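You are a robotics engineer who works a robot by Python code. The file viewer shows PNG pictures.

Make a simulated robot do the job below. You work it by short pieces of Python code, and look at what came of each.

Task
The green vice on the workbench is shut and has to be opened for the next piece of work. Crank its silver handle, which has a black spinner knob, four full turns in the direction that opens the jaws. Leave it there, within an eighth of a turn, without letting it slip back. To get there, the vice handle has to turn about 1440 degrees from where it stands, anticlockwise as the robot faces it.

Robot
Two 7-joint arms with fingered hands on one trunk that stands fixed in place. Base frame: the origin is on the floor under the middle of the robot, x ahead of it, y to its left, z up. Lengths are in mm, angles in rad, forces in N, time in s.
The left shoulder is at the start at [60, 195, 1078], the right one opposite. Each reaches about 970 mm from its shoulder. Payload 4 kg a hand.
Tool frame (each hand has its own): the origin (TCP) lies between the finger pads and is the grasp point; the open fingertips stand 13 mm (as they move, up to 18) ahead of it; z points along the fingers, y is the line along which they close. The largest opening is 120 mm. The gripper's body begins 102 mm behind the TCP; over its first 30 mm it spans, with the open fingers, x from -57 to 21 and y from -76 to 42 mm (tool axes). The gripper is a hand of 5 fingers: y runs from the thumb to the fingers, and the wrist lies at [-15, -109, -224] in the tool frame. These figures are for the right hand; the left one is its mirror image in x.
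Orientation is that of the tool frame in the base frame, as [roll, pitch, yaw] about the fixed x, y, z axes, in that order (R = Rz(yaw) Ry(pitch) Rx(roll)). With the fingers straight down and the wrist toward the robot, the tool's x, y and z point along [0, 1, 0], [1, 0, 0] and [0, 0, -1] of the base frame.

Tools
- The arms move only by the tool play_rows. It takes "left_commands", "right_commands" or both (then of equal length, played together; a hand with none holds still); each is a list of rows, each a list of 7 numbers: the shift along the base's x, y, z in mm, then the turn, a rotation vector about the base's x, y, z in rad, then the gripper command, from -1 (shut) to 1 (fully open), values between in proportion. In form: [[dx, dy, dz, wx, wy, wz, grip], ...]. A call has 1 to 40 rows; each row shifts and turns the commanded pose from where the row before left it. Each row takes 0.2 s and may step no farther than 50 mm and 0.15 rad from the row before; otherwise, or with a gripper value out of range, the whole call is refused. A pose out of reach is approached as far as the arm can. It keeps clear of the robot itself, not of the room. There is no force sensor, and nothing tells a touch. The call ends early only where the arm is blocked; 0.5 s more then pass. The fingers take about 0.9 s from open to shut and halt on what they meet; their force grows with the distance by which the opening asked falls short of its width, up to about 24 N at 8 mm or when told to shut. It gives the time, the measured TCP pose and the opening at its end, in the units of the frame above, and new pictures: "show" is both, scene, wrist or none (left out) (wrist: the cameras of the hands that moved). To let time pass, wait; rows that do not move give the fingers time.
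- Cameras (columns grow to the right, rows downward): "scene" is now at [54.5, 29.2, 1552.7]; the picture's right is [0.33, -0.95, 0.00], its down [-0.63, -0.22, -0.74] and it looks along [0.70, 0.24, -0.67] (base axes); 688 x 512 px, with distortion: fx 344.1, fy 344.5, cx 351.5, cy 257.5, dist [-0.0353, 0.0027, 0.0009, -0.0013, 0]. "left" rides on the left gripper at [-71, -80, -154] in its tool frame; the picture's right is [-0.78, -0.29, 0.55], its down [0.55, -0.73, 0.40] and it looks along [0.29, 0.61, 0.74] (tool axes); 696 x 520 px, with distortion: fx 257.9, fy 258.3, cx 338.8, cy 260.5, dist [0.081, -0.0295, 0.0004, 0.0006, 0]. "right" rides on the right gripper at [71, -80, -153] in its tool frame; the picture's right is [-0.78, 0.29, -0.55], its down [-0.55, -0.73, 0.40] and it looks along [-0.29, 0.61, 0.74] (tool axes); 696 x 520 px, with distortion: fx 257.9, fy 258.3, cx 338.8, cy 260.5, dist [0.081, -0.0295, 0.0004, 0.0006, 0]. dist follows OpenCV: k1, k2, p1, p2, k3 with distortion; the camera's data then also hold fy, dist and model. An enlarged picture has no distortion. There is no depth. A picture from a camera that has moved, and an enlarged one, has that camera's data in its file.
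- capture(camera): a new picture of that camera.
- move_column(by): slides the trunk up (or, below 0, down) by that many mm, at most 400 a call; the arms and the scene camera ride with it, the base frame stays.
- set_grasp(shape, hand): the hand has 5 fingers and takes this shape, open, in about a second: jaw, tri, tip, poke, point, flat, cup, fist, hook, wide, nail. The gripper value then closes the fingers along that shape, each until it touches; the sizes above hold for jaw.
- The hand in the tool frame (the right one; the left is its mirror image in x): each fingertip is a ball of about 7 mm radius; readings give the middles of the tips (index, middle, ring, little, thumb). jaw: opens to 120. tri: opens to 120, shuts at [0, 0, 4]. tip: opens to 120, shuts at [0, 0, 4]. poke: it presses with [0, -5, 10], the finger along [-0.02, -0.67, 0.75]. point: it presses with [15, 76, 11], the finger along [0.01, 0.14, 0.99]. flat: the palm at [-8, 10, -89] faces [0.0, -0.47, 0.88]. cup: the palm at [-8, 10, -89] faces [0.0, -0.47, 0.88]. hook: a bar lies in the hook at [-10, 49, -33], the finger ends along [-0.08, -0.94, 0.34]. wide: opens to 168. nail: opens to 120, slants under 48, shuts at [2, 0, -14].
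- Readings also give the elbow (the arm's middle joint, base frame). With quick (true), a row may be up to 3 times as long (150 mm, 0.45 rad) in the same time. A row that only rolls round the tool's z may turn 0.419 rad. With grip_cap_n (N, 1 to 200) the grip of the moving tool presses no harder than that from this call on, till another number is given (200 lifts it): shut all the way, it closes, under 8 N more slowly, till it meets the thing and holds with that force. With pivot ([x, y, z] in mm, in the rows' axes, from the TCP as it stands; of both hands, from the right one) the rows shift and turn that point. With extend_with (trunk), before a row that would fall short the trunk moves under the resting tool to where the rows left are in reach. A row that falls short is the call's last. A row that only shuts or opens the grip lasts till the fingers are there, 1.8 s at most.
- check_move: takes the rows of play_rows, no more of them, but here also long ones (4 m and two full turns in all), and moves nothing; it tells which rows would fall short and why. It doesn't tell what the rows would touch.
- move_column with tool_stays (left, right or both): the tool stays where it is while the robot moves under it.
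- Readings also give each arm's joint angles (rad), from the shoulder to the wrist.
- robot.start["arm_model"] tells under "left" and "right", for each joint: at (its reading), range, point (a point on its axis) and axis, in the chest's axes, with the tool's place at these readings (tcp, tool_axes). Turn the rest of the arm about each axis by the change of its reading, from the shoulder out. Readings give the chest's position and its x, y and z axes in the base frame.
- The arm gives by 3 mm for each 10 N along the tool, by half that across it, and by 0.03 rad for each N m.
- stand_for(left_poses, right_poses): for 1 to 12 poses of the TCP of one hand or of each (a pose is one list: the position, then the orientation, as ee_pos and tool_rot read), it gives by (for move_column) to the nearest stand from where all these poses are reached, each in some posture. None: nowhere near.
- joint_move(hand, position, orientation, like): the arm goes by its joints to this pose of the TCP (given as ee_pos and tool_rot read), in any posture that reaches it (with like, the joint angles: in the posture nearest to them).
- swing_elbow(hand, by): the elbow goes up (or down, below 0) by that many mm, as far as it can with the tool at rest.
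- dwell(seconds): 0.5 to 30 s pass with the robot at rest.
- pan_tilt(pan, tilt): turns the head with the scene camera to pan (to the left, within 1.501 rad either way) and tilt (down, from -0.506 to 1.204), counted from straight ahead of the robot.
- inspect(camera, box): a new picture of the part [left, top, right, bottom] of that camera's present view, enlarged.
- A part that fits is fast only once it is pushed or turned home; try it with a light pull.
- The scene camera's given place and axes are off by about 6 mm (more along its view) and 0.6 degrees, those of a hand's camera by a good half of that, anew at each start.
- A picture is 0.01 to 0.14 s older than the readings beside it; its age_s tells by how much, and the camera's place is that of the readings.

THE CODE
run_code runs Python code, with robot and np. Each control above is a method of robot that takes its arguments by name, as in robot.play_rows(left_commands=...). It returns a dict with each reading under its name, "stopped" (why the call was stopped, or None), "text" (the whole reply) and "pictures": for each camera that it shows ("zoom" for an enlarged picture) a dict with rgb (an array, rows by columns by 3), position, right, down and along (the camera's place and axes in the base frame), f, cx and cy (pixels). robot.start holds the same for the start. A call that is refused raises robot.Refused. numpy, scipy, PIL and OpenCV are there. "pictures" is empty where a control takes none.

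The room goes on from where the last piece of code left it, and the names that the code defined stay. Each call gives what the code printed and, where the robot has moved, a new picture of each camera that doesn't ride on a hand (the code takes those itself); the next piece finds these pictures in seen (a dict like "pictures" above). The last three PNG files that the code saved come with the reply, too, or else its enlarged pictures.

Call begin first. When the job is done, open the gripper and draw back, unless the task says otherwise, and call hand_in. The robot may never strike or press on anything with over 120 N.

Request:
begin()

```text
The code runs in /workdir/runs/start0.
clock: 0.0
left_ee_pos: [473.0, 314.0, 1253.3]
left_tool_rot: [-3.141, -0.001, 1.57]
left_grip_width: 119.5
left_shape: jaw
left_fingertips: [[-6.0, 67.1, 4.8], [10.5, 67.2, 5.2], [27.8, 67.9, 1.0], [43.5, 69.1, -18.4], [0.2, -67.2, 2.4]]
left_joint angles: [0.082, -0.262, 0.239, 1.808, -0.382, 1.0, 0.161]
left_elbow: [6.2, 303.2, 1414.2]
right_ee_pos: [479.1, -99.7, 1179.1]
right_tool_rot: [-3.14, -0.001, 1.572]
right_grip_width: 119.6
right_shape: jaw
right_fingertips: [[5.6, 66.7, 5.1], [-11.1, 66.0, 4.2], [-28.3, 68.5, 0.3], [-43.8, 68.6, -17.8], [0.2, -67.1, 2.4]]
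right_joint angles: [-0.489, -0.099, 0.168, 2.114, -0.801, 0.918, 0.976]
right_elbow: [59.9, -310.8, 1413.2]
trunk travel left (down, up): [-500.0, 90.0]
chest position: [0.5, -0.4, 1078.1]
chest axes: [[1.0, -0.0002, -0.0008], [0.0002, 1.0, -0.0003], [0.0008, 0.0003, 1.0]]
head pan, tilt: [0.333, 0.73]
at 0 s; pictures: scene
```

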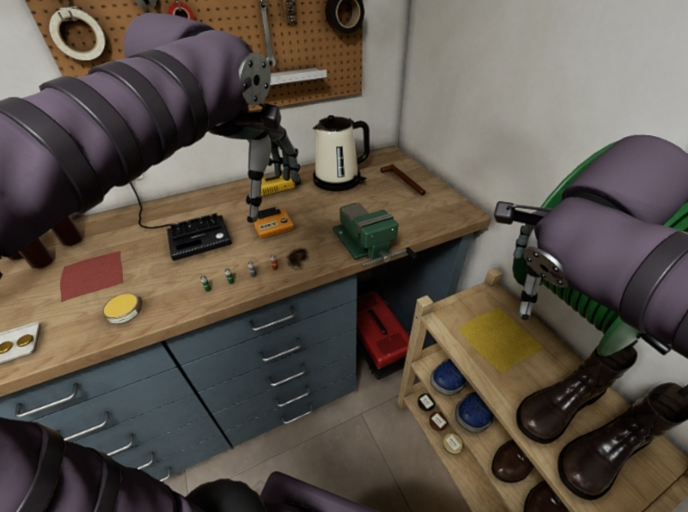

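```python
import numpy as np, json
from PIL import Image
print({k:v for k,v in robot.start.items() if k not in('pictures','text')})
r=robot.inspect(camera='scene',box=[320,180,440,290])
print(r['text'])
Image.fromarray(r['pictures']['zoom']['rgb']).save('z0.png')
print({k:v for k,v in r['pictures']['zoom'].items() if k!='rgb'})
z0=r['pictures']['zoom']
for c in ['left','right']:
    r=robot.capture(camera=c)
    p=r['pictures'][c]
    Image.fromarray(p['rgb']).save(c+'.png')
    print({k:v for k,v in p.items() if k!='rgb'})
```

```text
{'stopped': None, 'clock': 0.0, 'left_ee_pos': [473.0, 314.0, 1253.3], 'left_tool_rot': [-3.141, -0.001, 1.57], 'left_grip_width': 119.5, 'left_shape': 'jaw', 'left_fingertips': [[-6.0, 67.1, 4.8], [10.5, 67.2, 5.2], [27.8, 67.9, 1.0], [43.5, 69.1, -18.4], [0.2, -67.2, 2.4]], 'left_joint angles': [0.082, -0.262, 0.239, 1.808, -0.382, 1.0, 0.161], 'left_elbow': [6.2, 303.2, 1414.2], 'right_ee_pos': [479.1, -99.7, 1179.1], 'right_tool_rot': [-3.14, -0.001, 1.572], 'right_grip_width': 119.6, 'right_shape': 'jaw', 'right_fingertips': [[5.6, 66.7, 5.1], [-11.1, 66.0, 4.2], [-28.3, 68.5, 0.3], [-43.8, 68.6, -17.8], [0.2, -67.1, 2.4]], 'right_joint angles': [-0.489, -0.099, 0.168, 2.114, -0.801, 0.918, 0.976], 'right_elbow': [59.9, -310.8, 1413.2], 'trunk travel left (down, up)': [-500.0, 90.0], 'chest position': [0.5, -0.4, 1078.1], 'chest axes': [[1.0, -0.0002, -0.0008], [0.0002, 1.0, -0.0003], [0.0008, 0.0003, 1.0]], 'head pan, tilt': [0.333, 0.73], 'arm_model': {'left': {'at': [0.08151, -0.26145, 0.23876, 1.80764, -0.38223, 0.99938, 0.16057], 'range': [[-2.25147, 2.25147], [-1.46608, 2.05949], [-2.56563, 2.56563], [0.03491, 2.56563], [-2.86234, 2.86234], [-2.00713, 2.00713], [-3.00197, 3.00197]], 'point': [[59.3, 137.3, -155.7], [59.2, 194.3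, 0.4], [31.9, 227.2, 97.1], [4.1, 301.5, 333.6], [115.0, 297.1, 377.4], [361.0, 328.7, 400.1], [403.2, 328.7, 344.3]], 'axis': [[-0.0007, 0.3426, 0.9395], [-0.0812, 0.9364, -0.3415], [0.2583, -0.3112, -0.9146], [0.1487, 0.9482, -0.2806], [-0.9885, 0.1348, -0.0685], [0.1279, 0.9871, 0.0966], [-0.6025, -0.0001, 0.7982]], 'slides': [False, False, False, False, False, False, False], 'tcp': [469.8, 313.8, 176.6], 'tool_axes': [[0.0002, 1.0, 0.0003], [1.0, -0.0002, 0.0008], [0.0008, 0.0003, -1.0]]}, 'right': {'at': [-0.48782, -0.10018, 0.1672, 2.11447, -0.80111, 0.91752, 0.97616], 'range': [[-2.25147, 2.25147], [-1.46608, 2.05949], [-2.56563, 2.56563], [0.03491, 2.56563], [-2.86234, 2.86234], [-2.00713, 2.00713], [-3.00197, 3.00197]], 'point': [[59.3, -138.0, -155.8], [59.2, -195.0, 0.3], [49.8, -235.7, 97.3], [57.5, -310.6, 335.2], [151.6, -238.1, 346.1], [367.9, -116.1, 326.2], [410.0, -116.0, 270.3]], 'axis': [[0.0007, 0.3432, -0.9393], [-0.469, 0.8297, 0.3028], [-0.089, -0.3855, 0.9184], [-0.6087, 0.7509, 0.2562], [0.7208, 0.6583, -0.217], [-0.6617, 0.5603, -0.4982], [0.602, 0.0009, -0.7985]], 'slides': [False, False, False, False, False, False, False], 'tcp': [476.5, -100.9, 102.6], 'tool_axes': [[-0.0004, 1.0, 0.0008], [1.0, 0.0004, 0.0002], [0.0002, 0.0008, -1.0]]}}}
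4.62 times; it has an f, cx and cy of its own
{'position': array([  54.5,   29.2, 1552.7]), 'right': array([ 3.265e-01, -9.452e-01,  1.000e-04]), 'down': array([-0.6309, -0.2179, -0.7447]), 'along': array([ 0.7039,  0.2431, -0.6674]), 'f': 1588.6, 'cx': 211.1, 'cy': 359.2, 'age_s': 0.049}
{'position': array([ 392.3,  243.2, 1406.8]), 'right': array([-0.2908, -0.7858, -0.5458]), 'down': array([-0.7353,  0.5486, -0.3981]), 'along': array([ 0.6122,  0.2856, -0.7373]), 'f': 257.9, 'cx': 338.8, 'cy': 260.5, 'fy': 258.3, 'dist': array([ 0.081 , -0.0295,  0.0004,  0.0006,  0.    ]), 'model': 'radial', 'age_s': 0.036}
{'position': array([ 399. ,  -29.9, 1334.2]), 'right': array([ 0.2914, -0.7854,  0.5462]), 'down': array([-0.7351, -0.5492, -0.3975]), 'along': array([ 0.6122, -0.2857, -0.7374]), 'f': 257.9, 'cx': 338.8, 'cy': 260.5, 'fy': 258.3, 'dist': array([ 0.081 , -0.0295,  0.0004,  0.0006,  0.    ]), 'model': 'radial', 'age_s': 0.041}
at 0 s; pictures: z0.png, left.png, right.png
```

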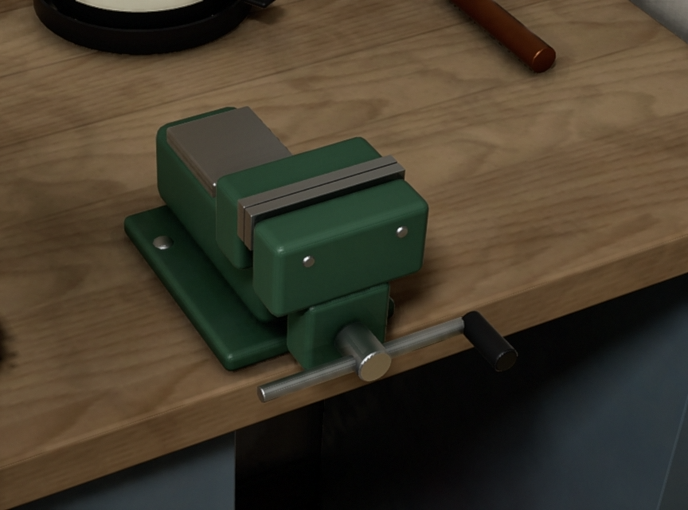

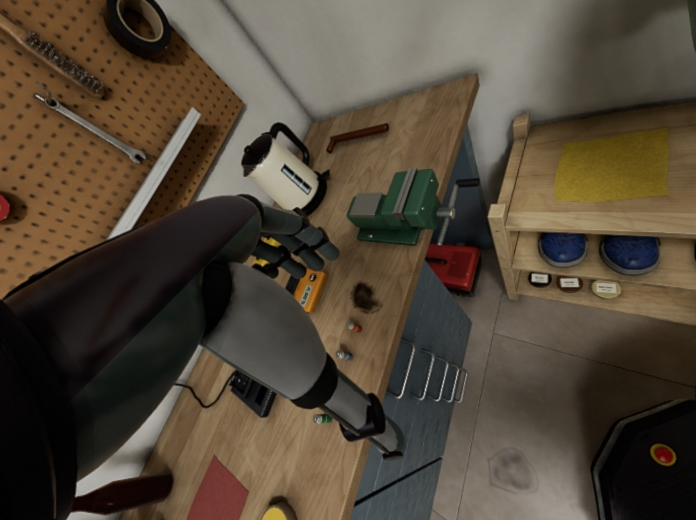

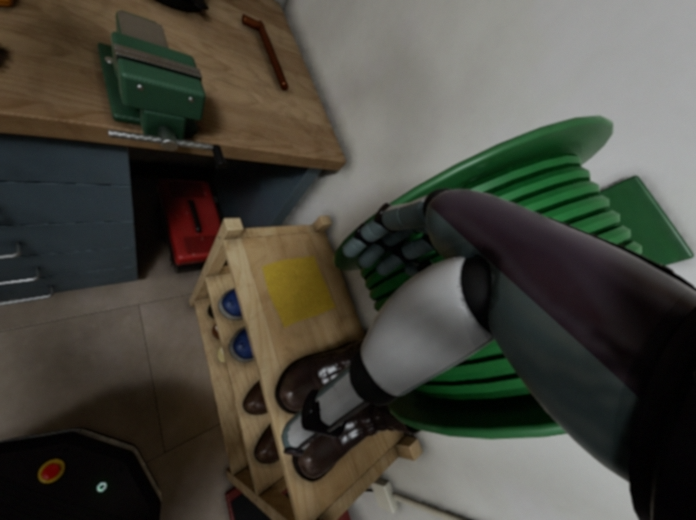

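```python
import cv2
def ray(p,u,v):
    if p.get('dist') is not None:
        K=np.array([[p['f'],0,p['cx']],[0,p.get('fy',p['f']),p['cy']],[0,0,1.]])
        x,y=cv2.undistortPoints(np.array([[[u,v]]],float),K,np.array(p['dist'],float))[0,0]
    else:
        x=(u-p['cx'])/p['f'];y=(v-p['cy'])/p['f']
    d=np.array(p['along'])+x*np.array(p['right'])+y*np.array(p['down'])
    return np.array(p['position'],float),d/np.linalg.norm(d)
def proj(p,X):
    d=np.array(X,float)-p['position']
    x=d@p['right']/(d@p['along']);y=d@p['down']/(d@p['along'])
    if p.get('dist') is not None:
        k1,k2,p1,p2,k3=p['dist'];r2=x*x+y*y;s=1+k1*r2+k2*r2*r2
        x,y=x*s+2*p1*x*y+p2*(r2+2*x*x),y*s+p1*(r2+2*y*y)+2*p2*x*y
    return np.array([p['cx']+p['f']*x,p['cy']+p.get('fy',p['f'])*y])
def tri(obs):
    A=np.zeros((3,3));b=np.zeros(3);rs=[]
    for p,u,v in obs:
        o,d=ray(p,u,v);M=np.eye(3)-np.outer(d,d);A+=M;b+=M@o;rs.append((o,M))
    X=np.linalg.solve(A,b)
    return X.round(1),[round(float(np.linalg.norm(M@(X-o))),1) for o,M in rs]
def zoom(cam,box,name):
    p=robot.inspect(camera=cam,box=[int(b) for b in box])['pictures']['zoom']
    Image.fromarray(p['rgb']).save(name+'.png');return p
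zs=zoom('scene',[350,225,430,285],'zs')
zl=zoom('left',[385,160,505,250],'zl')
zr=zoom('right',[95,70,245,182],'zr')
```

```text
at 0 s; pictures: zs.png, zl.png, zr.png
```

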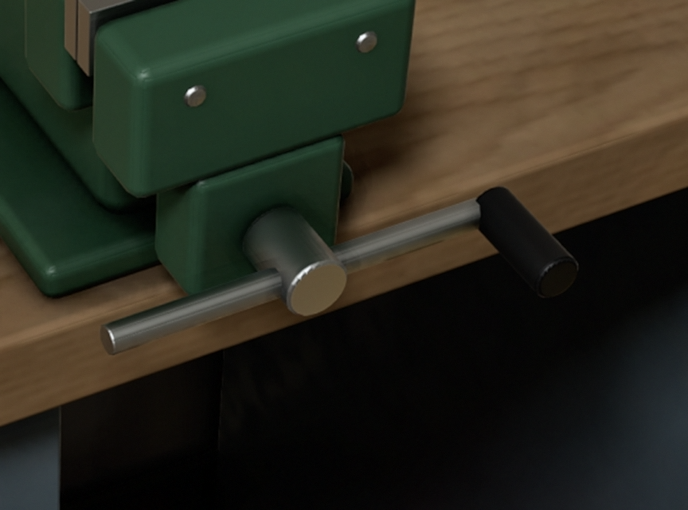

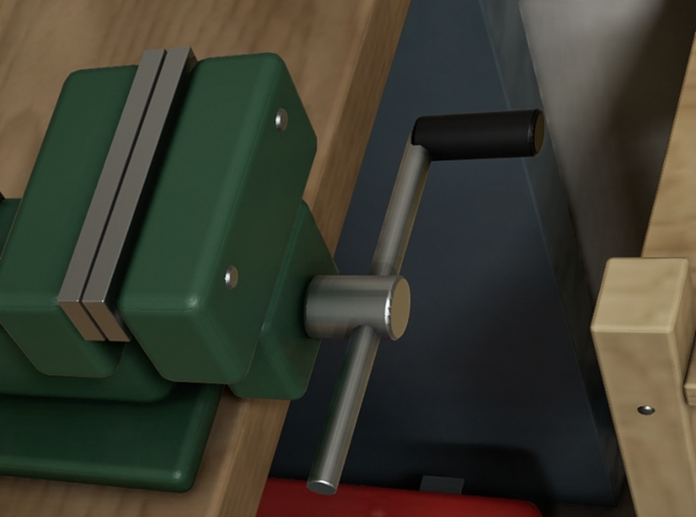

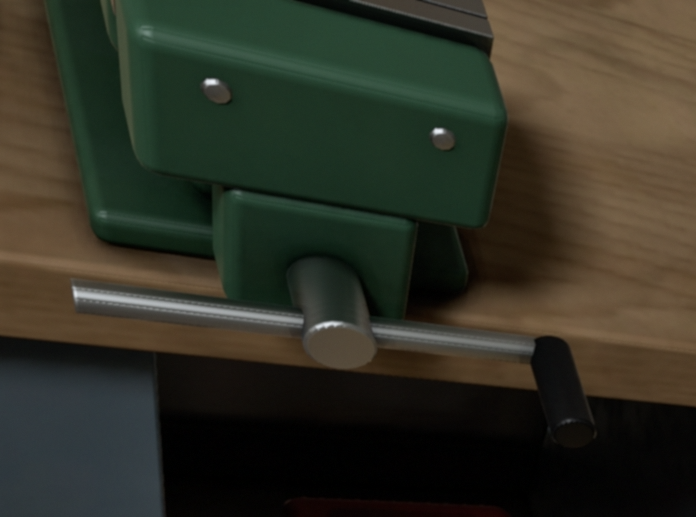

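```python
pts={'hub':[(317,288),(400,309),(340,345)],
'knobend':[(558,278),(539,132),(574,432)],
'barend':[(108,340),(321,487),(74,296)],
'scrL':[(195,96),(231,277),(216,91)],
'scrR':[(367,42),(281,119),(443,139)],
'knobbase':[(496,205),(420,139),(551,351)]}
P={}
for k,v in pts.items():
    P[k],e=tri([(p,*uv) for p,uv in zip([zs,zl,zr],v)])
    print(k,P[k],e, tri([(p,*uv) for p,uv in zip([zl,zr],v[1:])]))
```

```text
hub [712.5 161.  947. ] [4.4, 6.4, 2.1] (array([714.2, 162.4, 941.4]), [4.0, 4.0])
knobend [742.4  91.3 946.4] [3.9, 6.5, 2.6] (array([743.9,  91.9, 941.7]), [4.4, 4.4])
barend [669.5 215.5 946.5] [4.7, 5.9, 1.4] (array([671.3, 218.1, 939.9]), [3.1, 3.1])
scrL [ 712.8  203.3 1011.9] [4.1, 5.4, 1.3] (array([ 713.8,  205.1, 1008.1]), [3.2, 3.2])
scrR [ 756.1  161.2 1011.4] [3.8, 5.5, 1.8] (array([ 756.8,  162.4, 1008.3]), [3.6, 3.6])
knobbase [771.1 117.8 944.9] [4.9, 7.1, 2.2] (array([772.7, 119. , 939.8]), [4.5, 4.5])
at 0 s; pictures: none, as the robot has not moved
```

```python
from scipy.spatial.transform import Rotation as Rot
ps=robot.capture(camera='scene')['pictures']['scene']
pl=robot.capture(camera='left')['pictures']['left']
pr=robot.capture(camera='right')['pictures']['right']
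print('rack post near',tri([(ps,424,301),(pl,497,209),(pr,233,224)]))
print('rack post far',tri([(ps,495,272),(pl,521,119),(pr,325,219)]))
print('bench corner',tri([(ps,491,218),(pl,478,75),(pr,346,160)]))
print('cloth',tri([(ps,500,340),(pl,612,165),(pr,298,288)]))
print('boot toe',tri([(ps,540,415),(pr,300,385)]))
th=np.radians(46)
a=np.array([np.cos(th),np.sin(th),0]);rt=np.array([np.sin(th),-np.cos(th),0]);up=np.array([0,0,1.])
def Rtool(roll,pitch=0):
    # roll: direction of tool y in the (right,up) plane
    y=np.cos(roll)*rt+np.sin(roll)*up
    R=np.column_stack([np.cross(y,a),y,a])
    return Rot.from_rotvec(rt*(-pitch)).as_matrix()@R
def rpy(R): return Rot.from_matrix(R).as_euler('xyz')
C=P['hub']-a*18
for roll in [0,30,60,90,-30,-60,-90,180]:
    R=Rtool(np.radians(roll))
    poses=[list(C+70*(np.cos(t)*rt+np.sin(t)*up))+list(rpy(R)) for t in np.arange(8)*np.pi/4]
    r=robot.stand_for(right_poses=[[float(x) for x in p] for p in poses])
    print(roll,r['text'], (C+R@[-15,-109,-224]).round())
```

```text
rack post near (array([790.9,  44.7, 739.1]), [3.2, 4.3, 3.1])
rack post far (array([ 998.2, -159.6,  739. ]), [3.1, 7.5, 4.3])
bench corner (array([1056.4,  -98.8,  909.7]), [3.5, 11.8, 8.6])
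cloth (array([ 758. , -193.7,  691.7]), [2.4, 4.3, 3.0])
boot toe (array([ 528.9, -281.2,  742. ]), [1.3, 1.3])
solution.py:74: UserWarning: Gimbal lock detected. Setting third angle to zero since it is not possible to uniquely determine all angles.
0 by: 0.0 [466.  63. 932.]
30 by: 0.0 [482.  47. 880.]
60 by: -100.0 [515.  16. 845.]
90 by: -100.0 [555. -24. 838.]
-30 by: 0.0 [471.  58. 989.]
-60 by: 0.0 [ 496.   34. 1034.]
-90 by: 0.0 [ 534.   -3. 1056.]
180 by: -100.0 [623. -89. 962.]
at 0 s; pictures: scene
```

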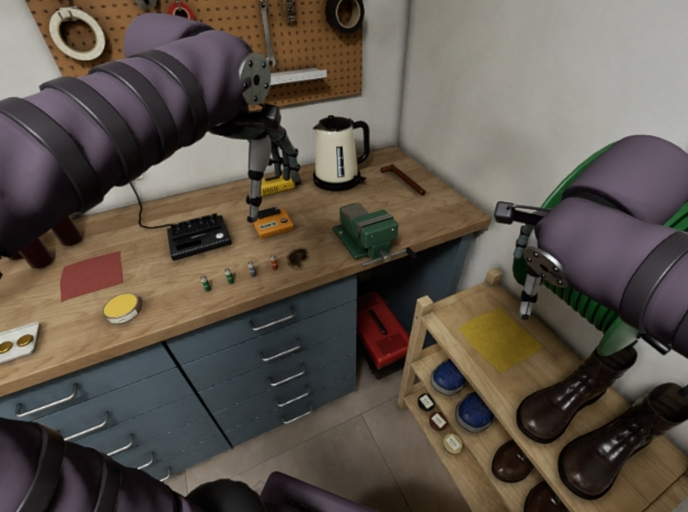

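```python
S=dict(robot.start)
def upd(r):
    for k,v in r.items():
        if k not in('pictures','text'): S[k]=v
    return r
def pose(h='right'):
    return np.array(S[h+'_ee_pos'],float),Rot.from_euler('xyz',S[h+'_tool_rot']).as_matrix()
def rows_to(p0,R0,p1,R1,g,step=30,astep=0.1):
    d=np.array(p1)-p0;w=Rot.from_matrix(R1@R0.T).as_rotvec()
    n=int(max(1,np.ceil(np.linalg.norm(d)/step),np.ceil(np.linalg.norm(w)/astep)))
    return [[float(x) for x in list(d/n)+list(w/n)+[g]] for _ in range(n)]
def circ(n,r=70,t0=0,dt=np.pi/8,g=1):
    out=[]
    for i in range(n):
        t1=t0+i*dt;t2=t1+dt
        d=r*((np.cos(t2)-np.cos(t1))*rt+(np.sin(t2)-np.sin(t1))*up)
        out.append([float(x) for x in d]+[0,0,0,g])
    return out
p0,R0=pose()
for roll in [0,-20,20]:
    R=Rtool(np.radians(roll))
    pre=P['knobend']-110*a
    rows=rows_to(p0,R0,pre,R,1,50,0.14)
    rows+=rows_to(pre,R,P['knobend']+12*a,R,1,50)
    rows+=circ(12,dt=np.pi/6)
    print(roll,len(rows),robot.check_move(right_commands=rows)['text'])
# own FK
AM=robot.start['arm_model']
def fk(q,h='right'):
    m=AM[h];T=np.eye(4);pts=[]
    for i in range(7):
        ax=np.array(m['axis'][i]);ax/=np.linalg.norm(ax);pt=np.array(m['point'][i])
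        pts.append(T[:3,:3]@pt+T[:3,3])
        Ri=Rot.from_rotvec(ax*(q[i]-m['at'][i])).as_matrix()
        Ti=np.eye(4);Ti[:3,:3]=Ri;Ti[:3,3]=pt-Ri@pt;T=T@Ti
    c=np.array(S['chest position'])
    return T[:3,:3]@m['tcp']+T[:3,3]+c,T[:3,:3]@np.array(m['tool_axes']).T,np.array(pts)+c
from scipy.optimize import least_squares
def ik(p,R,q0,h='right',w=1.0):
    rg=np.array(AM[h]['range'])
    def f(q):
        pp,RR,_=fk(q,h)
        return np.r_[pp-p,300*Rot.from_matrix(RR@R.T).as_rotvec(),w*(q-q0)]
    s=least_squares(f,np.clip(q0,rg[:,0]+1e-3,rg[:,1]-1e-3),bounds=(rg[:,0],rg[:,1]))
    return s.x,np.linalg.norm(s.fun[:6])
for roll in [0,-20,20]:
    R=Rtool(np.radians(roll));q=np.array(S['right_joint angles']);p,Rc=pose()
    pre=P['knobend']-110*a
    rows=rows_to(p0,R0,pre,R,1,50,0.14)+rows_to(pre,R,P['knobend']+12*a,R,1,50)+circ(12,dt=np.pi/6)
    for i,rw in enumerate(rows):
        p=p+rw[:3];Rc=Rot.from_rotvec(rw[3:6]).as_matrix()@Rc
        q,e=ik(p,Rc,q)
        if i%3==0: print(roll,i,q.round(2),round(e,1),fk(q)[2][3].round())
```

```text
0 28 right hand would fall short: row 23, 24 (row 23: joint 2, 3 at its end (1 is at the shoulder); short by 5.0 mm and 0.0 rad; another posture of the arm reaches the last pose; with extend_with the robot looks for a place from which the rows are in reach)
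right fingertips at the last pose, as now bent (base frame): [[801.0, 56.0, 953.0], [801.0, 56.0, 936.0], [798.0, 52.0, 919.0], [786.0, 38.0, 904.0], [703.0, 147.0, 947.0]]
-20 29 every row is in reach
right fingertips at the last pose, as now bent (base frame): [[798.0, 58.0, 930.0], [794.0, 62.0, 914.0], [787.0, 62.0, 898.0], [772.0, 52.0, 884.0], [704.0, 145.0, 971.0]]
20 27 right hand would fall short: row 21, 22, 23 (row 21: joint 2, 3 at its end (1 is at the shoulder); short by 6.0 mm and 0.0 rad; another posture of the arm reaches the last pose; with extend_with the robot looks for a place from which the rows are in reach)
right fingertips at the last pose, as now bent (base frame): [[797.0, 60.0, 976.0], [801.0, 56.0, 960.0], [802.0, 48.0, 944.0], [794.0, 31.0, 930.0], [705.0, 144.0, 924.0]]
0 0 [-0.46 -0.1   0.14  2.18 -0.85  0.76  1.11] 0.0 [  60. -311. 1413.]
0 3 [-0.3  -0.05  0.01  2.41 -1.72  0.26  2.12] 0.0 [  77. -311. 1413.]
0 6 [ 0.95  0.51  1.14  2.42 -2.77  0.65  3.  ] 0.0 [ 196. -423. 1314.]
0 9 [ 1.    1.6   1.4   2.33 -2.86  1.15  2.39] 46.0 [ 281. -449.  967.]
0 12 [ 1.08  2.06  1.51  2.09 -2.86  0.8   2.14] 125.4 [ 240. -377.  834.]
0 15 [ 0.68  2.06  1.63  1.68 -2.86  0.73  2.15] 135.8 [ 326. -297.  868.]
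0 18 [ 0.37  1.45  1.2   1.87 -2.86  1.3   3.  ] 104.6 [ 400. -294. 1073.]
0 21 [ 0.27  1.55  1.13  1.88 -2.86  1.42  3.  ] 135.7 [ 408. -251. 1050.]
0 24 [ 0.38  1.56  1.06  1.76 -2.86  1.2   3.  ] 154.6 [ 399. -284. 1030.]
0 27 [ 0.46  1.47  1.12  1.74 -2.86  1.08  3.  ] 124.0 [ 391. -320. 1053.]
-20 0 [-0.46 -0.09  0.14  2.16 -0.83  0.79  1.1 ] 0.0 [  62. -310. 1414.]
-20 3 [-0.34 -0.04  0.07  2.34 -1.2   0.37  1.74] 0.0 [  80. -307. 1414.]
-20 6 [ 0.92  0.32  1.12  2.4  -2.48  0.43  3.  ] 0.0 [ 162. -383. 1361.]
-20 9 [ 0.95  1.12  1.2   2.38 -2.81  1.01  3.  ] 0.0 [ 276. -472. 1127.]
-20 12 [ 0.9   1.54  1.27  2.22 -2.86  1.16  3.  ] 61.7 [ 307. -434.  991.]
-20 15 [ 0.67  1.69  1.31  1.9  -2.86  1.1   3.  ] 85.0 [ 355. -355.  966.]
-20 18 [ 0.5   1.69  1.38  1.84 -2.86  1.22  3.  ] 70.7 [ 384. -305.  986.]
-20 21 [ 0.39  1.76  1.37  1.91 -2.86  1.4   3.  ] 97.4 [ 392. -261.  976.]
-20 24 [ 0.48  1.8   1.26  1.82 -2.86  1.22  3.  ] 123.1 [ 378. -283.  950.]
-20 27 [ 0.57  1.73  1.28  1.73 -2.86  1.04  3.  ] 96.1 [ 371. -318.  962.]
20 0 [-0.45 -0.11  0.14  2.2  -0.89  0.72  1.12] 0.0 [  57. -313. 1413.]
20 3 [-0.37 -0.04 -0.2   2.4  -2.49  0.19  2.7 ] 0.1 [  82. -316. 1411.]
20 6 [ 1.04  1.28  1.37  2.45 -2.86  1.09  2.26] 0.1 [ 263. -486. 1071.]
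20 9 [ 1.11  2.06  1.55  2.23 -2.86  0.85  1.67] 87.4 [ 231. -385.  833.]
20 12 [ 0.99  2.06  1.53  1.89 -2.86  0.45  1.76] 147.5 [ 261. -363.  840.]
20 15 [ 0.68  2.06  1.68  1.65 -2.86  0.49  1.76] 149.9 [ 327. -297.  869.]
20 18 [ 0.62  2.06  1.67  1.83 -2.86  0.73  1.81] 177.2 [ 336. -283.  874.]
20 21 [ 0.71  2.06  1.5   1.77 -2.86  0.57  1.83] 207.2 [ 319. -301.  861.]
20 24 [ 0.75  2.06  1.51  1.57 -2.86  0.32  1.79] 178.9 [ 312. -312.  858.]
at 0 s; pictures: scene
```

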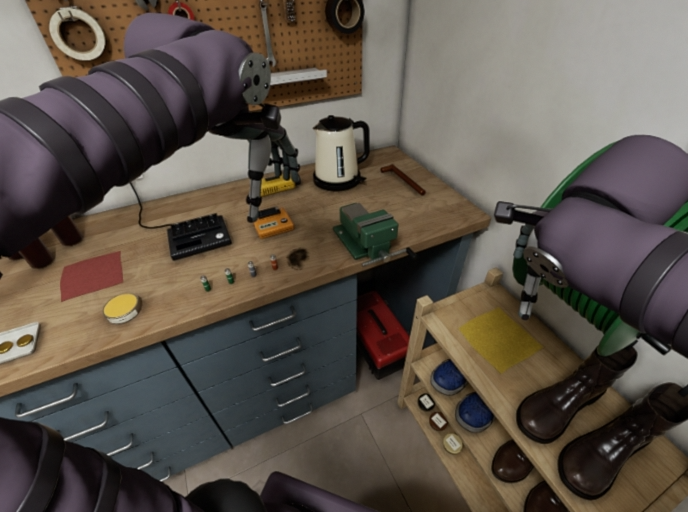

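```python
rng=np.random.default_rng(0)
rg=np.array(AM['right']['range']);mid=rg.mean(1);half=(rg[:,1]-rg[:,0])/2
def ikc(p,R,q0):
    def f(q):
        pp,RR,_=fk(q)
        return np.r_[pp-p,300*Rot.from_matrix(RR@R.T).as_rotvec(),3*((q-mid)/half)**3]
    s=least_squares(f,np.clip(q0,rg[:,0]+1e-3,rg[:,1]-1e-3),bounds=(rg[:,0],rg[:,1]),max_nfev=60)
    return s.x,np.linalg.norm(s.fun[:6])
import time
t=time.time()
for dz in [0,-150]:
  for roll in [-30,0,30,60]:
    R=Rtool(np.radians(roll));sols=[]
    for k in range(6):
        q0=np.array(S['right_joint angles']) if k==0 else mid+half*rng.uniform(-.7,.7,7)
        q,e=ikc(C-[0,0,dz],R,q0)
        if e<1 and not any(np.abs(q-s).max()<0.3 for s in sols): sols.append(q)
    for q in sols: print(dz,roll,q.round(2),'margin',(half-np.abs(q-mid)).min().round(2),'elbow',(fk(q)[2][3]+[0,0,dz]).round())
print(time.time()-t)
```

```text
0 -30 [-0.42  1.01  0.19  1.73  0.58 -0.92  1.26] margin 0.84 elbow [ 346. -120. 1272.]
0 -30 [-0.7   1.04 -0.14  1.72  0.62 -0.82  1.51] margin 0.84 elbow [ 310.  -55. 1287.]
0 0 [-0.79  1.21 -0.27  1.69  0.57 -1.17  1.3 ] margin 0.84 elbow [ 307.   -4. 1245.]
0 0 [-1.08  1.37 -0.88  1.88 -2.69  1.02 -1.17] margin 0.17 elbow [ 250.   65. 1225.]
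0 0 [-0.06  1.21  0.6   1.76  0.16 -1.37  0.64] margin 0.64 elbow [ 399. -189. 1181.]
0 0 [-0.51  1.14  0.07  1.71  0.42 -1.28  1.05] margin 0.73 elbow [ 351.  -77. 1242.]
0 30 [-0.88  1.42 -0.46  1.6   0.54 -1.43  1.12] margin 0.57 elbow [ 297.   44. 1186.]
0 30 [ 0.23  1.46  0.83  1.79 -0.44 -1.46  0.03] margin 0.55 elbow [ 409. -252. 1074.]
0 30 [ 0.22  1.47  0.53  1.6   2.63  1.45 -2.78] margin 0.23 elbow [ 409. -252. 1063.]
0 60 [ 0.27  1.48  0.74  1.73 -0.84 -1.43 -0.25] margin 0.58 elbow [ 407. -263. 1057.]
0 60 [ 0.13  1.43  0.35  1.45  2.41  1.52 -2.94] margin 0.06 elbow [ 412. -232. 1081.]
-150 -30 [-0.53  0.71  0.13  1.7   0.92 -0.69  0.96] margin 0.87 elbow [ 279. -151. 1203.]
-150 -30 [-0.3   0.71  0.17  1.95 -2.65  0.8  -1.85] margin 0.22 elbow [ 304. -200. 1185.]
-150 -30 [-0.22  0.76  0.54  1.7   0.87 -0.83  0.76] margin 0.86 elbow [ 315. -203. 1174.]
-150 0 [-0.84  0.85 -0.24  1.76  0.64 -0.97  1.06] margin 0.81 elbow [ 259.  -68. 1192.]
-150 0 [ 0.09  1.02  0.95  1.81  0.34 -1.26  0.32] margin 0.74 elbow [ 373. -249. 1084.]
-150 30 [-1.03  1.09 -0.56  1.75  0.51 -1.24  1.06] margin 0.77 elbow [ 246.   13. 1146.]
-150 30 [ 0.25  1.22  1.07  1.88 -0.18 -1.35 -0.12] margin 0.65 elbow [ 394. -280. 1008.]
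-150 30 [-0.39  0.91  0.25  1.81  0.18 -1.4   0.51] margin 0.61 elbow [ 334. -144. 1147.]
-150 30 [-0.71  0.94 -0.14  1.78  0.33 -1.34  0.76] margin 0.66 elbow [ 296.  -73. 1162.]
-150 60 [ 0.21  1.15  0.85  1.87 -0.53 -1.35 -0.26] margin 0.65 elbow [ 390. -275. 1027.]
-150 60 [-0.03  1.04  0.26  1.68  2.66  1.46 -2.86] margin 0.14 elbow [ 382. -228. 1072.]
14.283926010131836
at 0 s; pictures: none, as the robot has not moved
```

```python
RG=Rtool(np.radians(-20))
pre=P['knobend']-110*a+[0,0,30]
qg,e=ikc(pre,RG,np.array([-0.3,1.05,0.3,1.75,0.45,-1.05,1.0]));print(qg.round(2),e,pre)
q0=np.array(S['right_joint angles'])
for s in np.linspace(0,1,11):
    p,R,pts=fk(q0+s*(qg-q0));print(round(s,1),p.round(),R[:,2].round(2),'elbow',pts[3].round(),'wrist',pts[6].round())
q=qg
for t in np.arange(8)*np.pi/4:
    q,e=ik(C+70*(np.cos(t)*rt+np.sin(t)*up),RG,q);print(q.round(2),round(e,1),fk(q)[2][3].round())
```

```text
[-0.18  0.78  0.23  2.11  0.3  -1.1   1.26] 0.010337659706092059 [665.98757925  12.17262196 976.4       ]
0.0 [ 477. -100. 1181.] [-0.  0. -1.] elbow [  58. -311. 1413.] wrist [ 410. -116. 1348.]
0.1 [ 492.  -43. 1148.] [-0.04  0.19 -0.98] elbow [  86. -297. 1417.] wrist [ 434.  -93. 1312.]
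0.2 [ 506.    8. 1123.] [-0.08  0.38 -0.92] elbow [ 115. -284. 1417.] wrist [ 454.  -74. 1276.]
0.3 [ 521.   52. 1105.] [-0.1   0.56 -0.82] elbow [ 143. -273. 1414.] wrist [ 471.  -58. 1240.]
0.4 [ 539.   85. 1091.] [-0.08  0.72 -0.69] elbow [ 172. -262. 1408.] wrist [ 485.  -46. 1204.]
0.5 [ 561.  105. 1079.] [-0.02  0.84 -0.55] elbow [ 200. -252. 1399.] wrist [ 497.  -39. 1168.]
0.6 [ 587.  112. 1067.] [ 0.08  0.91 -0.4 ] elbow [ 228. -244. 1386.] wrist [ 506.  -36. 1132.]
0.7 [ 614.  105. 1051.] [ 0.22  0.94 -0.26] elbow [ 255. -236. 1371.] wrist [ 512.  -37. 1095.]
0.8 [ 639.   85. 1031.] [ 0.37  0.92 -0.14] elbow [ 280. -230. 1353.] wrist [ 513.  -42. 1058.]
0.9 [ 657.   53. 1005.] [ 0.54  0.84 -0.06] elbow [ 304. -225. 1333.] wrist [ 510.  -51. 1021.]
1.0 [666.  12. 976.] [ 0.69  0.72 -0.  ] elbow [ 327. -220. 1310.] wrist [501. -62. 985.]
[-0.26  1.04  0.24  1.67  0.39 -0.96  1.13] 0.0 [ 369. -159. 1248.]
[-0.31  0.94  0.26  1.71  0.5  -0.93  1.06] 0.0 [ 348. -161. 1282.]
[-0.38  0.9   0.29  1.76  0.61 -0.99  1.01] 0.0 [ 333. -146. 1298.]
[-0.44  0.97  0.32  1.78  0.64 -1.1   1.03] 0.0 [ 335. -119. 1288.]
[-0.46  1.09  0.31  1.76  0.59 -1.19  1.09] 0.0 [ 349.  -94. 1256.]
[-0.42  1.19  0.27  1.72  0.5  -1.2   1.15] 0.0 [ 367.  -89. 1220.]
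[-0.35  1.22  0.22  1.67  0.4  -1.14  1.19] 0.0 [ 379. -107. 1204.]
[-0.3   1.15  0.2   1.65  0.36 -1.04  1.2 ] 0.0 [ 379. -133. 1217.]
at 0 s; pictures: none, as the robot has not moved
```

```python
def play(rows,**k):
    r=upd(robot.play_rows(right_commands=[[float(x) for x in rw] for rw in rows],**k))
    print('stopped',r['stopped'],'t',r['clock'],r['right_ee_pos'],r['right_tool_rot'],'w',r['right_grip_width'],np.round(r['right_joint angles'],2),r['right_elbow'])
    return r
def gv(w): return w/60-1
play([[0,0,0,0,0,0,gv(56)]])
pre=P['knobend']-150*a+[0,0,90]
qg,e=ikc(pre,RG,qg);print(qg.round(2),e)
r=upd(robot.joint_move(hand='right',position=[float(x) for x in pre],orientation=[float(x) for x in rpy(RG)],like=[float(x) for x in qg]))
print(r['text'])
def cap(c,name=None):
    r=upd(robot.capture(camera=c));p=r['pictures'][c];Image.fromarray(p['rgb']).save((name or c)+'.png');return p
pr1=cap('right');pl1=cap('left')
```

```text
stopped None t 2.6 [478.3, -100.7, 1179.8] [-3.14, -0.001, 1.572] w 56.5 [-0.49 -0.1   0.17  2.11 -0.8   0.92  0.98] [59.4, -311.2, 1414.0]
[ 0.16  0.59  0.6   2.24  0.37 -1.04  1.04] 0.019881950345884813
clock: 5.9
left_ee_pos: [473.3, 314.0, 1253.3]
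left_tool_rot: [-3.14, -0.001, 1.57]
left_grip_width: 119.5
left_shape: jaw
left_fingertips: [[-6.0, 67.1, 4.8], [10.5, 67.2, 5.2], [27.8, 67.9, 1.0], [43.5, 69.1, -18.4], [0.2, -67.2, 2.4]]
left_joint angles: [0.082, -0.262, 0.239, 1.808, -0.382, 1.0, 0.161]
left_elbow: [2.3, 300.3, 1409.7]
right_ee_pos: [637.9, -16.9, 1035.9]
right_tool_rot: [-1.582, -1.225, -0.755]
right_grip_width: 56.5
right_shape: jaw
right_fingertips: [[6.1, 35.2, 4.5], [-10.8, 34.7, 5.3], [-27.2, 36.2, 0.1], [-42.0, 38.0, -14.9], [-0.1, -35.7, 4.7]]
right_joint angles: [0.152, 0.585, 0.595, 2.25, 0.374, -1.035, 1.044]
right_elbow: [279.5, -299.8, 1334.4]
trunk travel left (down, up): [-500.0, 90.0]
chest position: [1.3, 0.3, 1078.6]
chest axes: [[1.0, 0.0, -0.0014], [0.0, 1.0, -0.0003], [0.0014, 0.0003, 1.0]]
head pan, tilt: [0.333, 0.73]
at 6 s; pictures: scene, right.png, left.png
```

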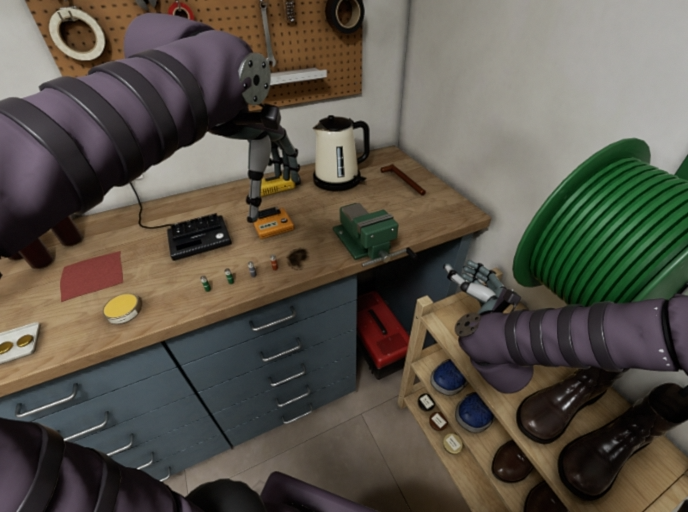

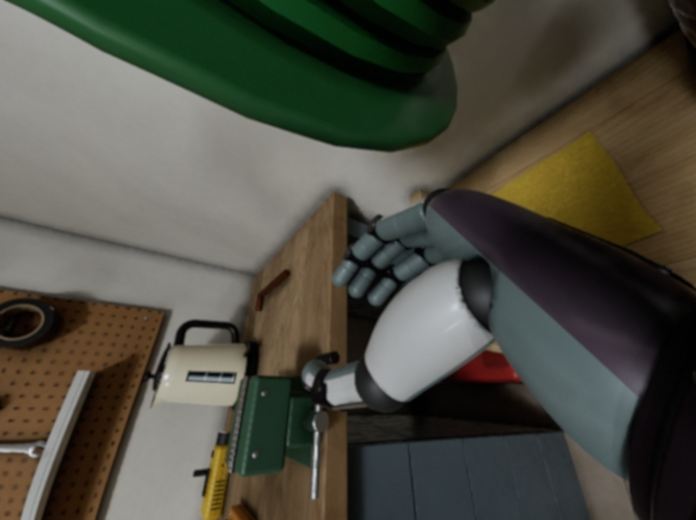

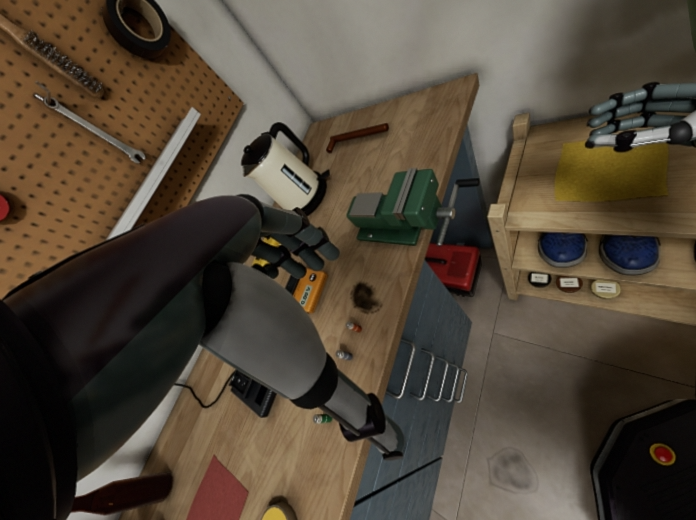

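```python
zrA=zoom('right',[200,340,400,510],'zrA')
p,R=pose()
r=play(rows_to(p,R,P['knobend']-45*a,RG,gv(56),20))
pr2=cap('right')
zs2=zoom('scene',[370,220,470,295],'zs2')
zl2=zoom('left',[425,135,565,240],'zl2')
zr2=zoom('right',[230,220,430,420],'zr2')
```

```text
stopped None t 7.7 [710.8, 58.5, 945.4] [-1.569, -1.216, -0.774] w 56.5 [ 0.04  0.99  0.53  1.9   0.29 -1.1   0.97] [372.1, -246.0, 1239.3]
at 8 s; pictures: scene, zs2.png, zl2.png, zr2.png
```

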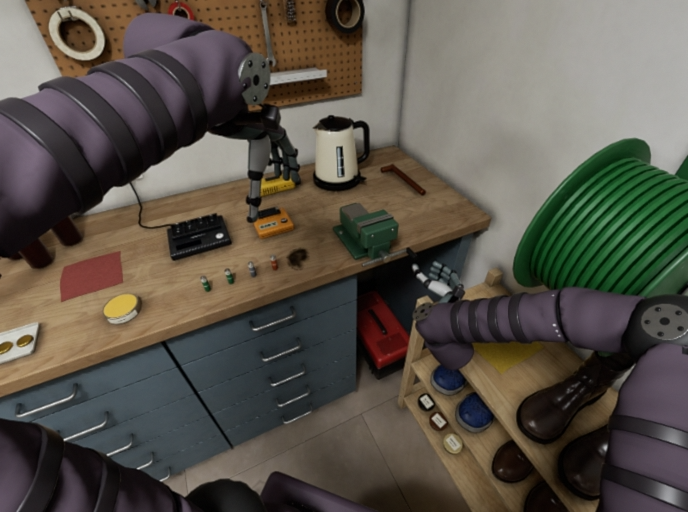

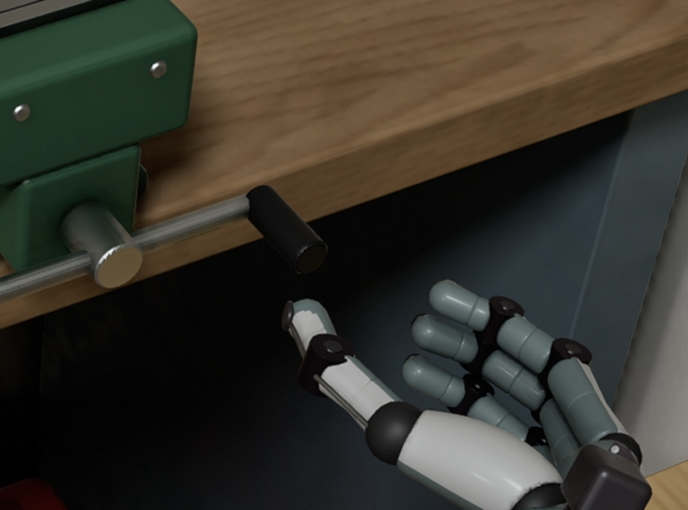

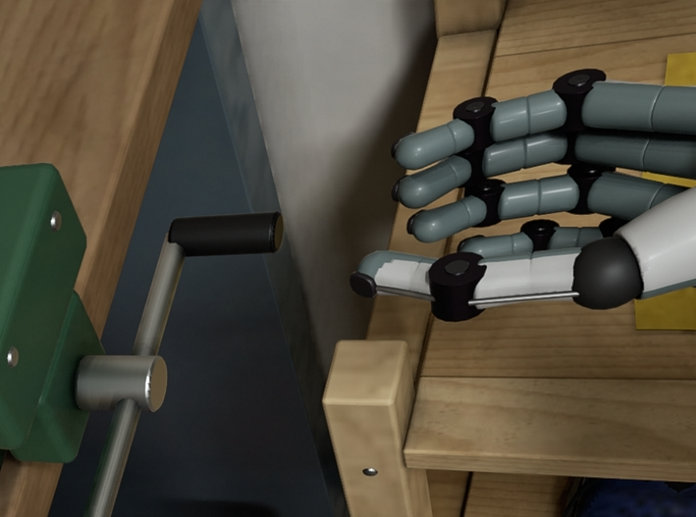

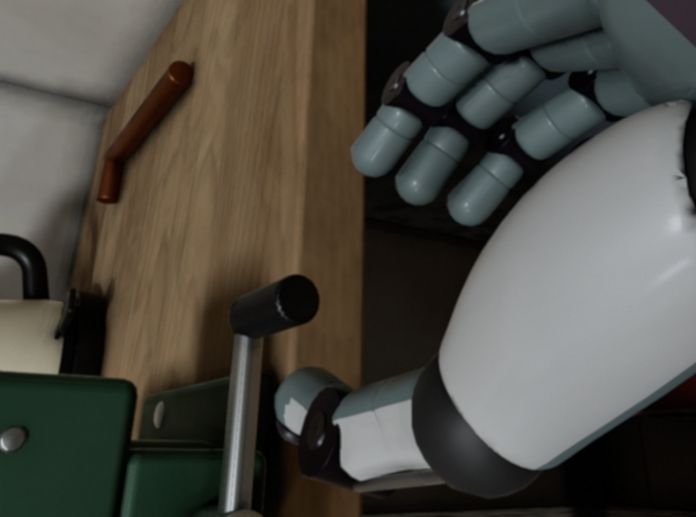

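```python
def tips():
    p,R=pose();return p+np.array(S['right_fingertips'])@R.T
T=tips();print(T.round(1))
for n,z in [('s',zs2),('l',zl2),('r',zr2)]:
    print(n,[proj(z,t).round() .tolist() for t in T], 'knob',proj(z,P['knobend']).round(),'hub',proj(z,P['hub']).round(), 'px/mm',z['f']/np.linalg.norm(z['position']-T[0]))
obs={'s':{0:(445,296),1:(428,331),2:(418,371),4:(306,316)},
     'l':{0:(413,152),1:(412,192),2:(427,226),4:(374,269)},
     'r':{0:(374,155),1:(418,183),2:(470,204),4:(305,398)}}
Z={'s':zs2,'l':zl2,'r':zr2};off={}
for n in Z:
    d=np.array([np.array(uv)-proj(Z[n],T[i]) for i,uv in obs[n].items()]);off[n]=d.mean(0);print(n,d.round(1).tolist())
kn={'s':(311,258),'l':(277,232),'r':(298,299)}
print(tri([(Z[n],*(np.array(kn[n])-off[n])) for n in Z]))
print(tri([(Z[n],*(np.array(kn[n]))) for n in Z]))
hb={'s':(119,266),'l':(157,384)}
print(tri([(Z[n],*(np.array(hb[n])-off[n])) for n in hb]))
Image.fromarray(zrA['rgb']).save('zrA.png')
```

```text
[[739.1  37.2 938.9]
 [735.1  42.2 923.2]
 [728.4  41.5 907.3]
 [715.5  33.2 892.8]
 [690.1  85.2 957.7]]
s [[441.0, 317.0], [420.0, 350.0], [413.0, 391.0], [423.0, 445.0], [298.0, 337.0]] knob [306. 266.] hub [112. 275.] px/mm 2.531308422036691
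l [[416.0, 142.0], [413.0, 183.0], [430.0, 216.0], [475.0, 243.0], [375.0, 264.0]] knob [276. 215.] hub [156. 368.] px/mm 2.1007892627980636
r [[370.0, 154.0], [411.0, 185.0], [462.0, 203.0], [531.0, 208.0], [304.0, 396.0]] knob [279. 296.] hub [219. 551.] px/mm 3.2951031596272524
s [[3.9, -21.2], [8.0, -19.4], [5.3, -20.3], [8.3, -21.4]]
l [[-2.8, 9.5], [-1.4, 9.3], [-2.7, 9.8], [-1.5, 4.8]]
r [[4.1, 0.9], [7.2, -2.1], [7.9, 0.9], [0.6, 2.2]]
(array([741.4,  91. , 941.7]), [0.6, 0.3, 0.3])
(array([743.9,  91.7, 941.5]), [6.4, 4.2, 2.3])
(array([714. , 160.7, 939.6]), [0.0, 0.0])
at 8 s; pictures: zrA.png
```

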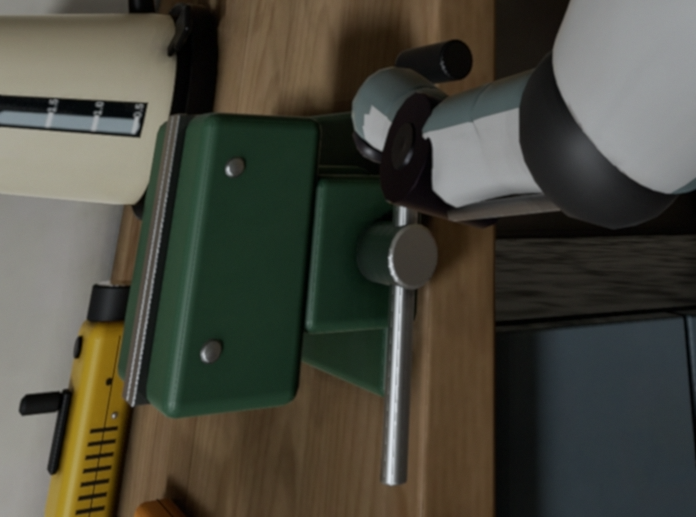

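```python
corr={}
for n in Z:
    z=Z[n];dep=(T[0]-z['position'])@z['along']
    corr[n]=-(off[n][0]*z['right']+off[n][1]*z['down'])*dep/z['f'];print(n,corr[n].round(1))
def cc(z,n):
    z=dict(z);z['position']=z['position']+corr[n];return z
extra={'hub':(413,256),'knobend':(456,60),'barend':(394,481),'scrL':(210,351),'scrR':(234,168)}
Q={}
for k,v in pts.items():
    o=[(cc(zs,'s'),*v[0]),(cc(zl,'l'),*v[1])]
    Q[k],e=tri(o)
    print(k,Q[k],e,end=' | ')
    if k in extra: print(tri(o+[(cc(zrA,'r'),*extra[k])]))
    else: print()
d=Q['knobbase']-Q['barend'];print('bar yaw',np.degrees(np.arctan2(d[1],d[0]))+90,'slope',np.degrees(d[2]/np.linalg.norm(d)),np.linalg.norm(d))
d=Q['scrR']-Q['scrL'];print('scr yaw',np.degrees(np.arctan2(d[1],d[0]))+90,'slope',np.degrees(d[2]/np.linalg.norm(d)))
d=Q['knobend']-Q['hub'];print('knob rel hub',d@rt,d@up,d@a)
d=Q['knobbase']-Q['hub'];print('knobbase rel hub',d@rt,d@up,d@a)
# bench edge direction from the scene picture on plane z=905
def onz(p,u,v,z):
    o,d=ray(p,u,v);return o+d*(z-o[2])/d[2]
e1=onz(cc(zl,'l'),378,0,906);e2=onz(cc(zl,'l'),222,470,906);print(e1,e2,np.degrees(np.arctan2(*(e1-e2)[[1,0]]))+90)
```

```text
s [-5.8  0.6 -5.9]
l [ 2.1 -2.4  0.8]
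r [0.6 0.5 1.3]
Traceback (most recent call last):
  File "code11", line 9, in <module>
    for k,v in pts.items():
               ^^^^^^^^^
AttributeError: 'numpy.ndarray' object has no attribute 'items'. Did you mean: 'item'?
at 8 s; pictures: none, as the robot has not moved
```

```python
PX={'hub':[(317,288),(400,309),(340,345)],
'knobend':[(558,278),(539,132),(574,432)],
'barend':[(108,340),(321,487),(74,296)],
'scrL':[(195,96),(231,277),(216,91)],
'scrR':[(367,42),(281,119),(443,139)],
'knobbase':[(496,205),(420,139),(551,351)]}
Q={}
for k,v in PX.items():
    o=[(cc(zs,'s'),*v[0]),(cc(zl,'l'),*v[1])]
    Q[k],e=tri(o)
    print(k,Q[k],e,end=' | ')
    if k in extra:
        Q[k],e=tri(o+[(cc(zrA,'r'),*extra[k])]);print(Q[k],e)
    else: print()
d=Q['knobbase']-Q['barend'];print('bar yaw',np.degrees(np.arctan2(d[1],d[0]))+90,'slope',np.degrees(d[2]/np.linalg.norm(d)),np.linalg.norm(d))
d=Q['scrR']-Q['scrL'];print('scr yaw',np.degrees(np.arctan2(d[1],d[0]))+90,'slope',np.degrees(d[2]/np.linalg.norm(d)))
d=Q['knobend']-Q['hub'];print('knob rel hub',d@rt,d@up,d@a)
d=Q['knobbase']-Q['hub'];print('knobbase rel hub',d@rt,d@up,d@a)
def onz(p,u,v,z):
    o,d=ray(p,u,v);return o+d*(z-o[2])/d[2]
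e1=onz(cc(zl,'l'),378,0,906);e2=onz(cc(zl,'l'),222,470,906);print(e1,e2,np.degrees(np.arctan2(*(e1-e2)[[1,0]]))+90)
for nm,pp,A,B,n in [('s',ps,(0,386),(488,217),'s'),('l',pl,(477,76),(349,500),'l')]:
    e1=onz(cc(pp,n),*B,906);e2=onz(cc(pp,n),*A,906);print(e1,e2,np.degrees(np.arctan2(*(e1-e2)[[1,0]]))%180-90)
```

```text
hub [712.6 160.7 941. ] [0.2, 0.2] | [713.2 160.7 940.1] [0.4, 0.2, 0.3]
knobend [741.4  90.8 941.5] [0.1, 0.1] | [742.3  90.6 940.4] [0.4, 0.2, 0.2]
barend [671.7 215.7 938.1] [0.4, 0.4] | [669.7 215.6 939.9] [0.9, 0.8, 1.1]
scrL [ 715.6  203.2 1003.9] [0.3, 0.3] | [ 713.1  203.  1006.4] [0.7, 0.7, 0.3]
scrR [ 757.6  160.6 1004.8] [0.6, 0.6] | [ 755.5  160.7 1006.5] [0.7, 0.8, 0.3]
knobbase [771.5 117.2 938.8] [0.8, 0.8] | 
bar yaw 45.97296166225564 slope -0.44513374012110024 141.5874641343646
scr yaw 45.06764551699109 slope 0.09566505199020899
knob rel hub 69.62833995903038 0.2999999999999545 -30.211161423382677
knobbase rel hub 72.1551494747097 -1.3000000000000682 9.207301683028195
[869.6311722   82.99901661 906.        ] [719.54235276 239.02119032 906.        ] 43.88957403935794
[1054.98659382  -90.83151037  906.        ] [125.52513218 808.10384341 906.        ] 45.95649623192787
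[371.79031185 576.14603621 906.        ] [1045.4379598  -91.426046   906.       ] 45.259541286202506
at 8 s; pictures: none, as the robot has not moved
```

```python
th=np.radians(45.4)
a=np.array([np.cos(th),np.sin(th),0]);rt=np.array([np.sin(th),-np.cos(th),0])
RG=Rtool(np.radians(-20))
K0=np.array([741.9,90.8,941.0]);H0=np.array([713.0,160.7,940.5])
G0=K0+13*a+RG@np.array([2.0,0.3,0])
p,R=pose()
play(rows_to(p,R,G0-45*a,RG,gv(44),10))
p,R=pose()
r=play(rows_to(p,R,G0,RG,gv(44),8))
print(G0, pose()[0]-G0)
zs3=zoom('scene',[370,220,470,295],'zs3')
zl3=zoom('left',[415,145,535,235],'zl3')
zr3=zoom('right',[230,220,430,420],'zr3')
```

```text
stopped None t 8.7 [720.2, 67.0, 944.0] [-1.563, -1.227, -0.779] w 44.5 [ 0.03  1.02  0.52  1.85  0.29 -1.09  0.96] [377.1, -237.9, 1231.5]
stopped None t 10.6 [753.6, 100.4, 943.7] [-1.556, -1.22, -0.797] w 44.3 [-0.03  1.1   0.53  1.68  0.34 -1.03  0.9 ] [386.7, -214.1, 1209.2]
[751.71576988  99.37809521 942.7767792 ] [1.88423012 1.02190479 0.9232208 ]
at 11 s; pictures: scene, zs3.png, zl3.png, zr3.png
```

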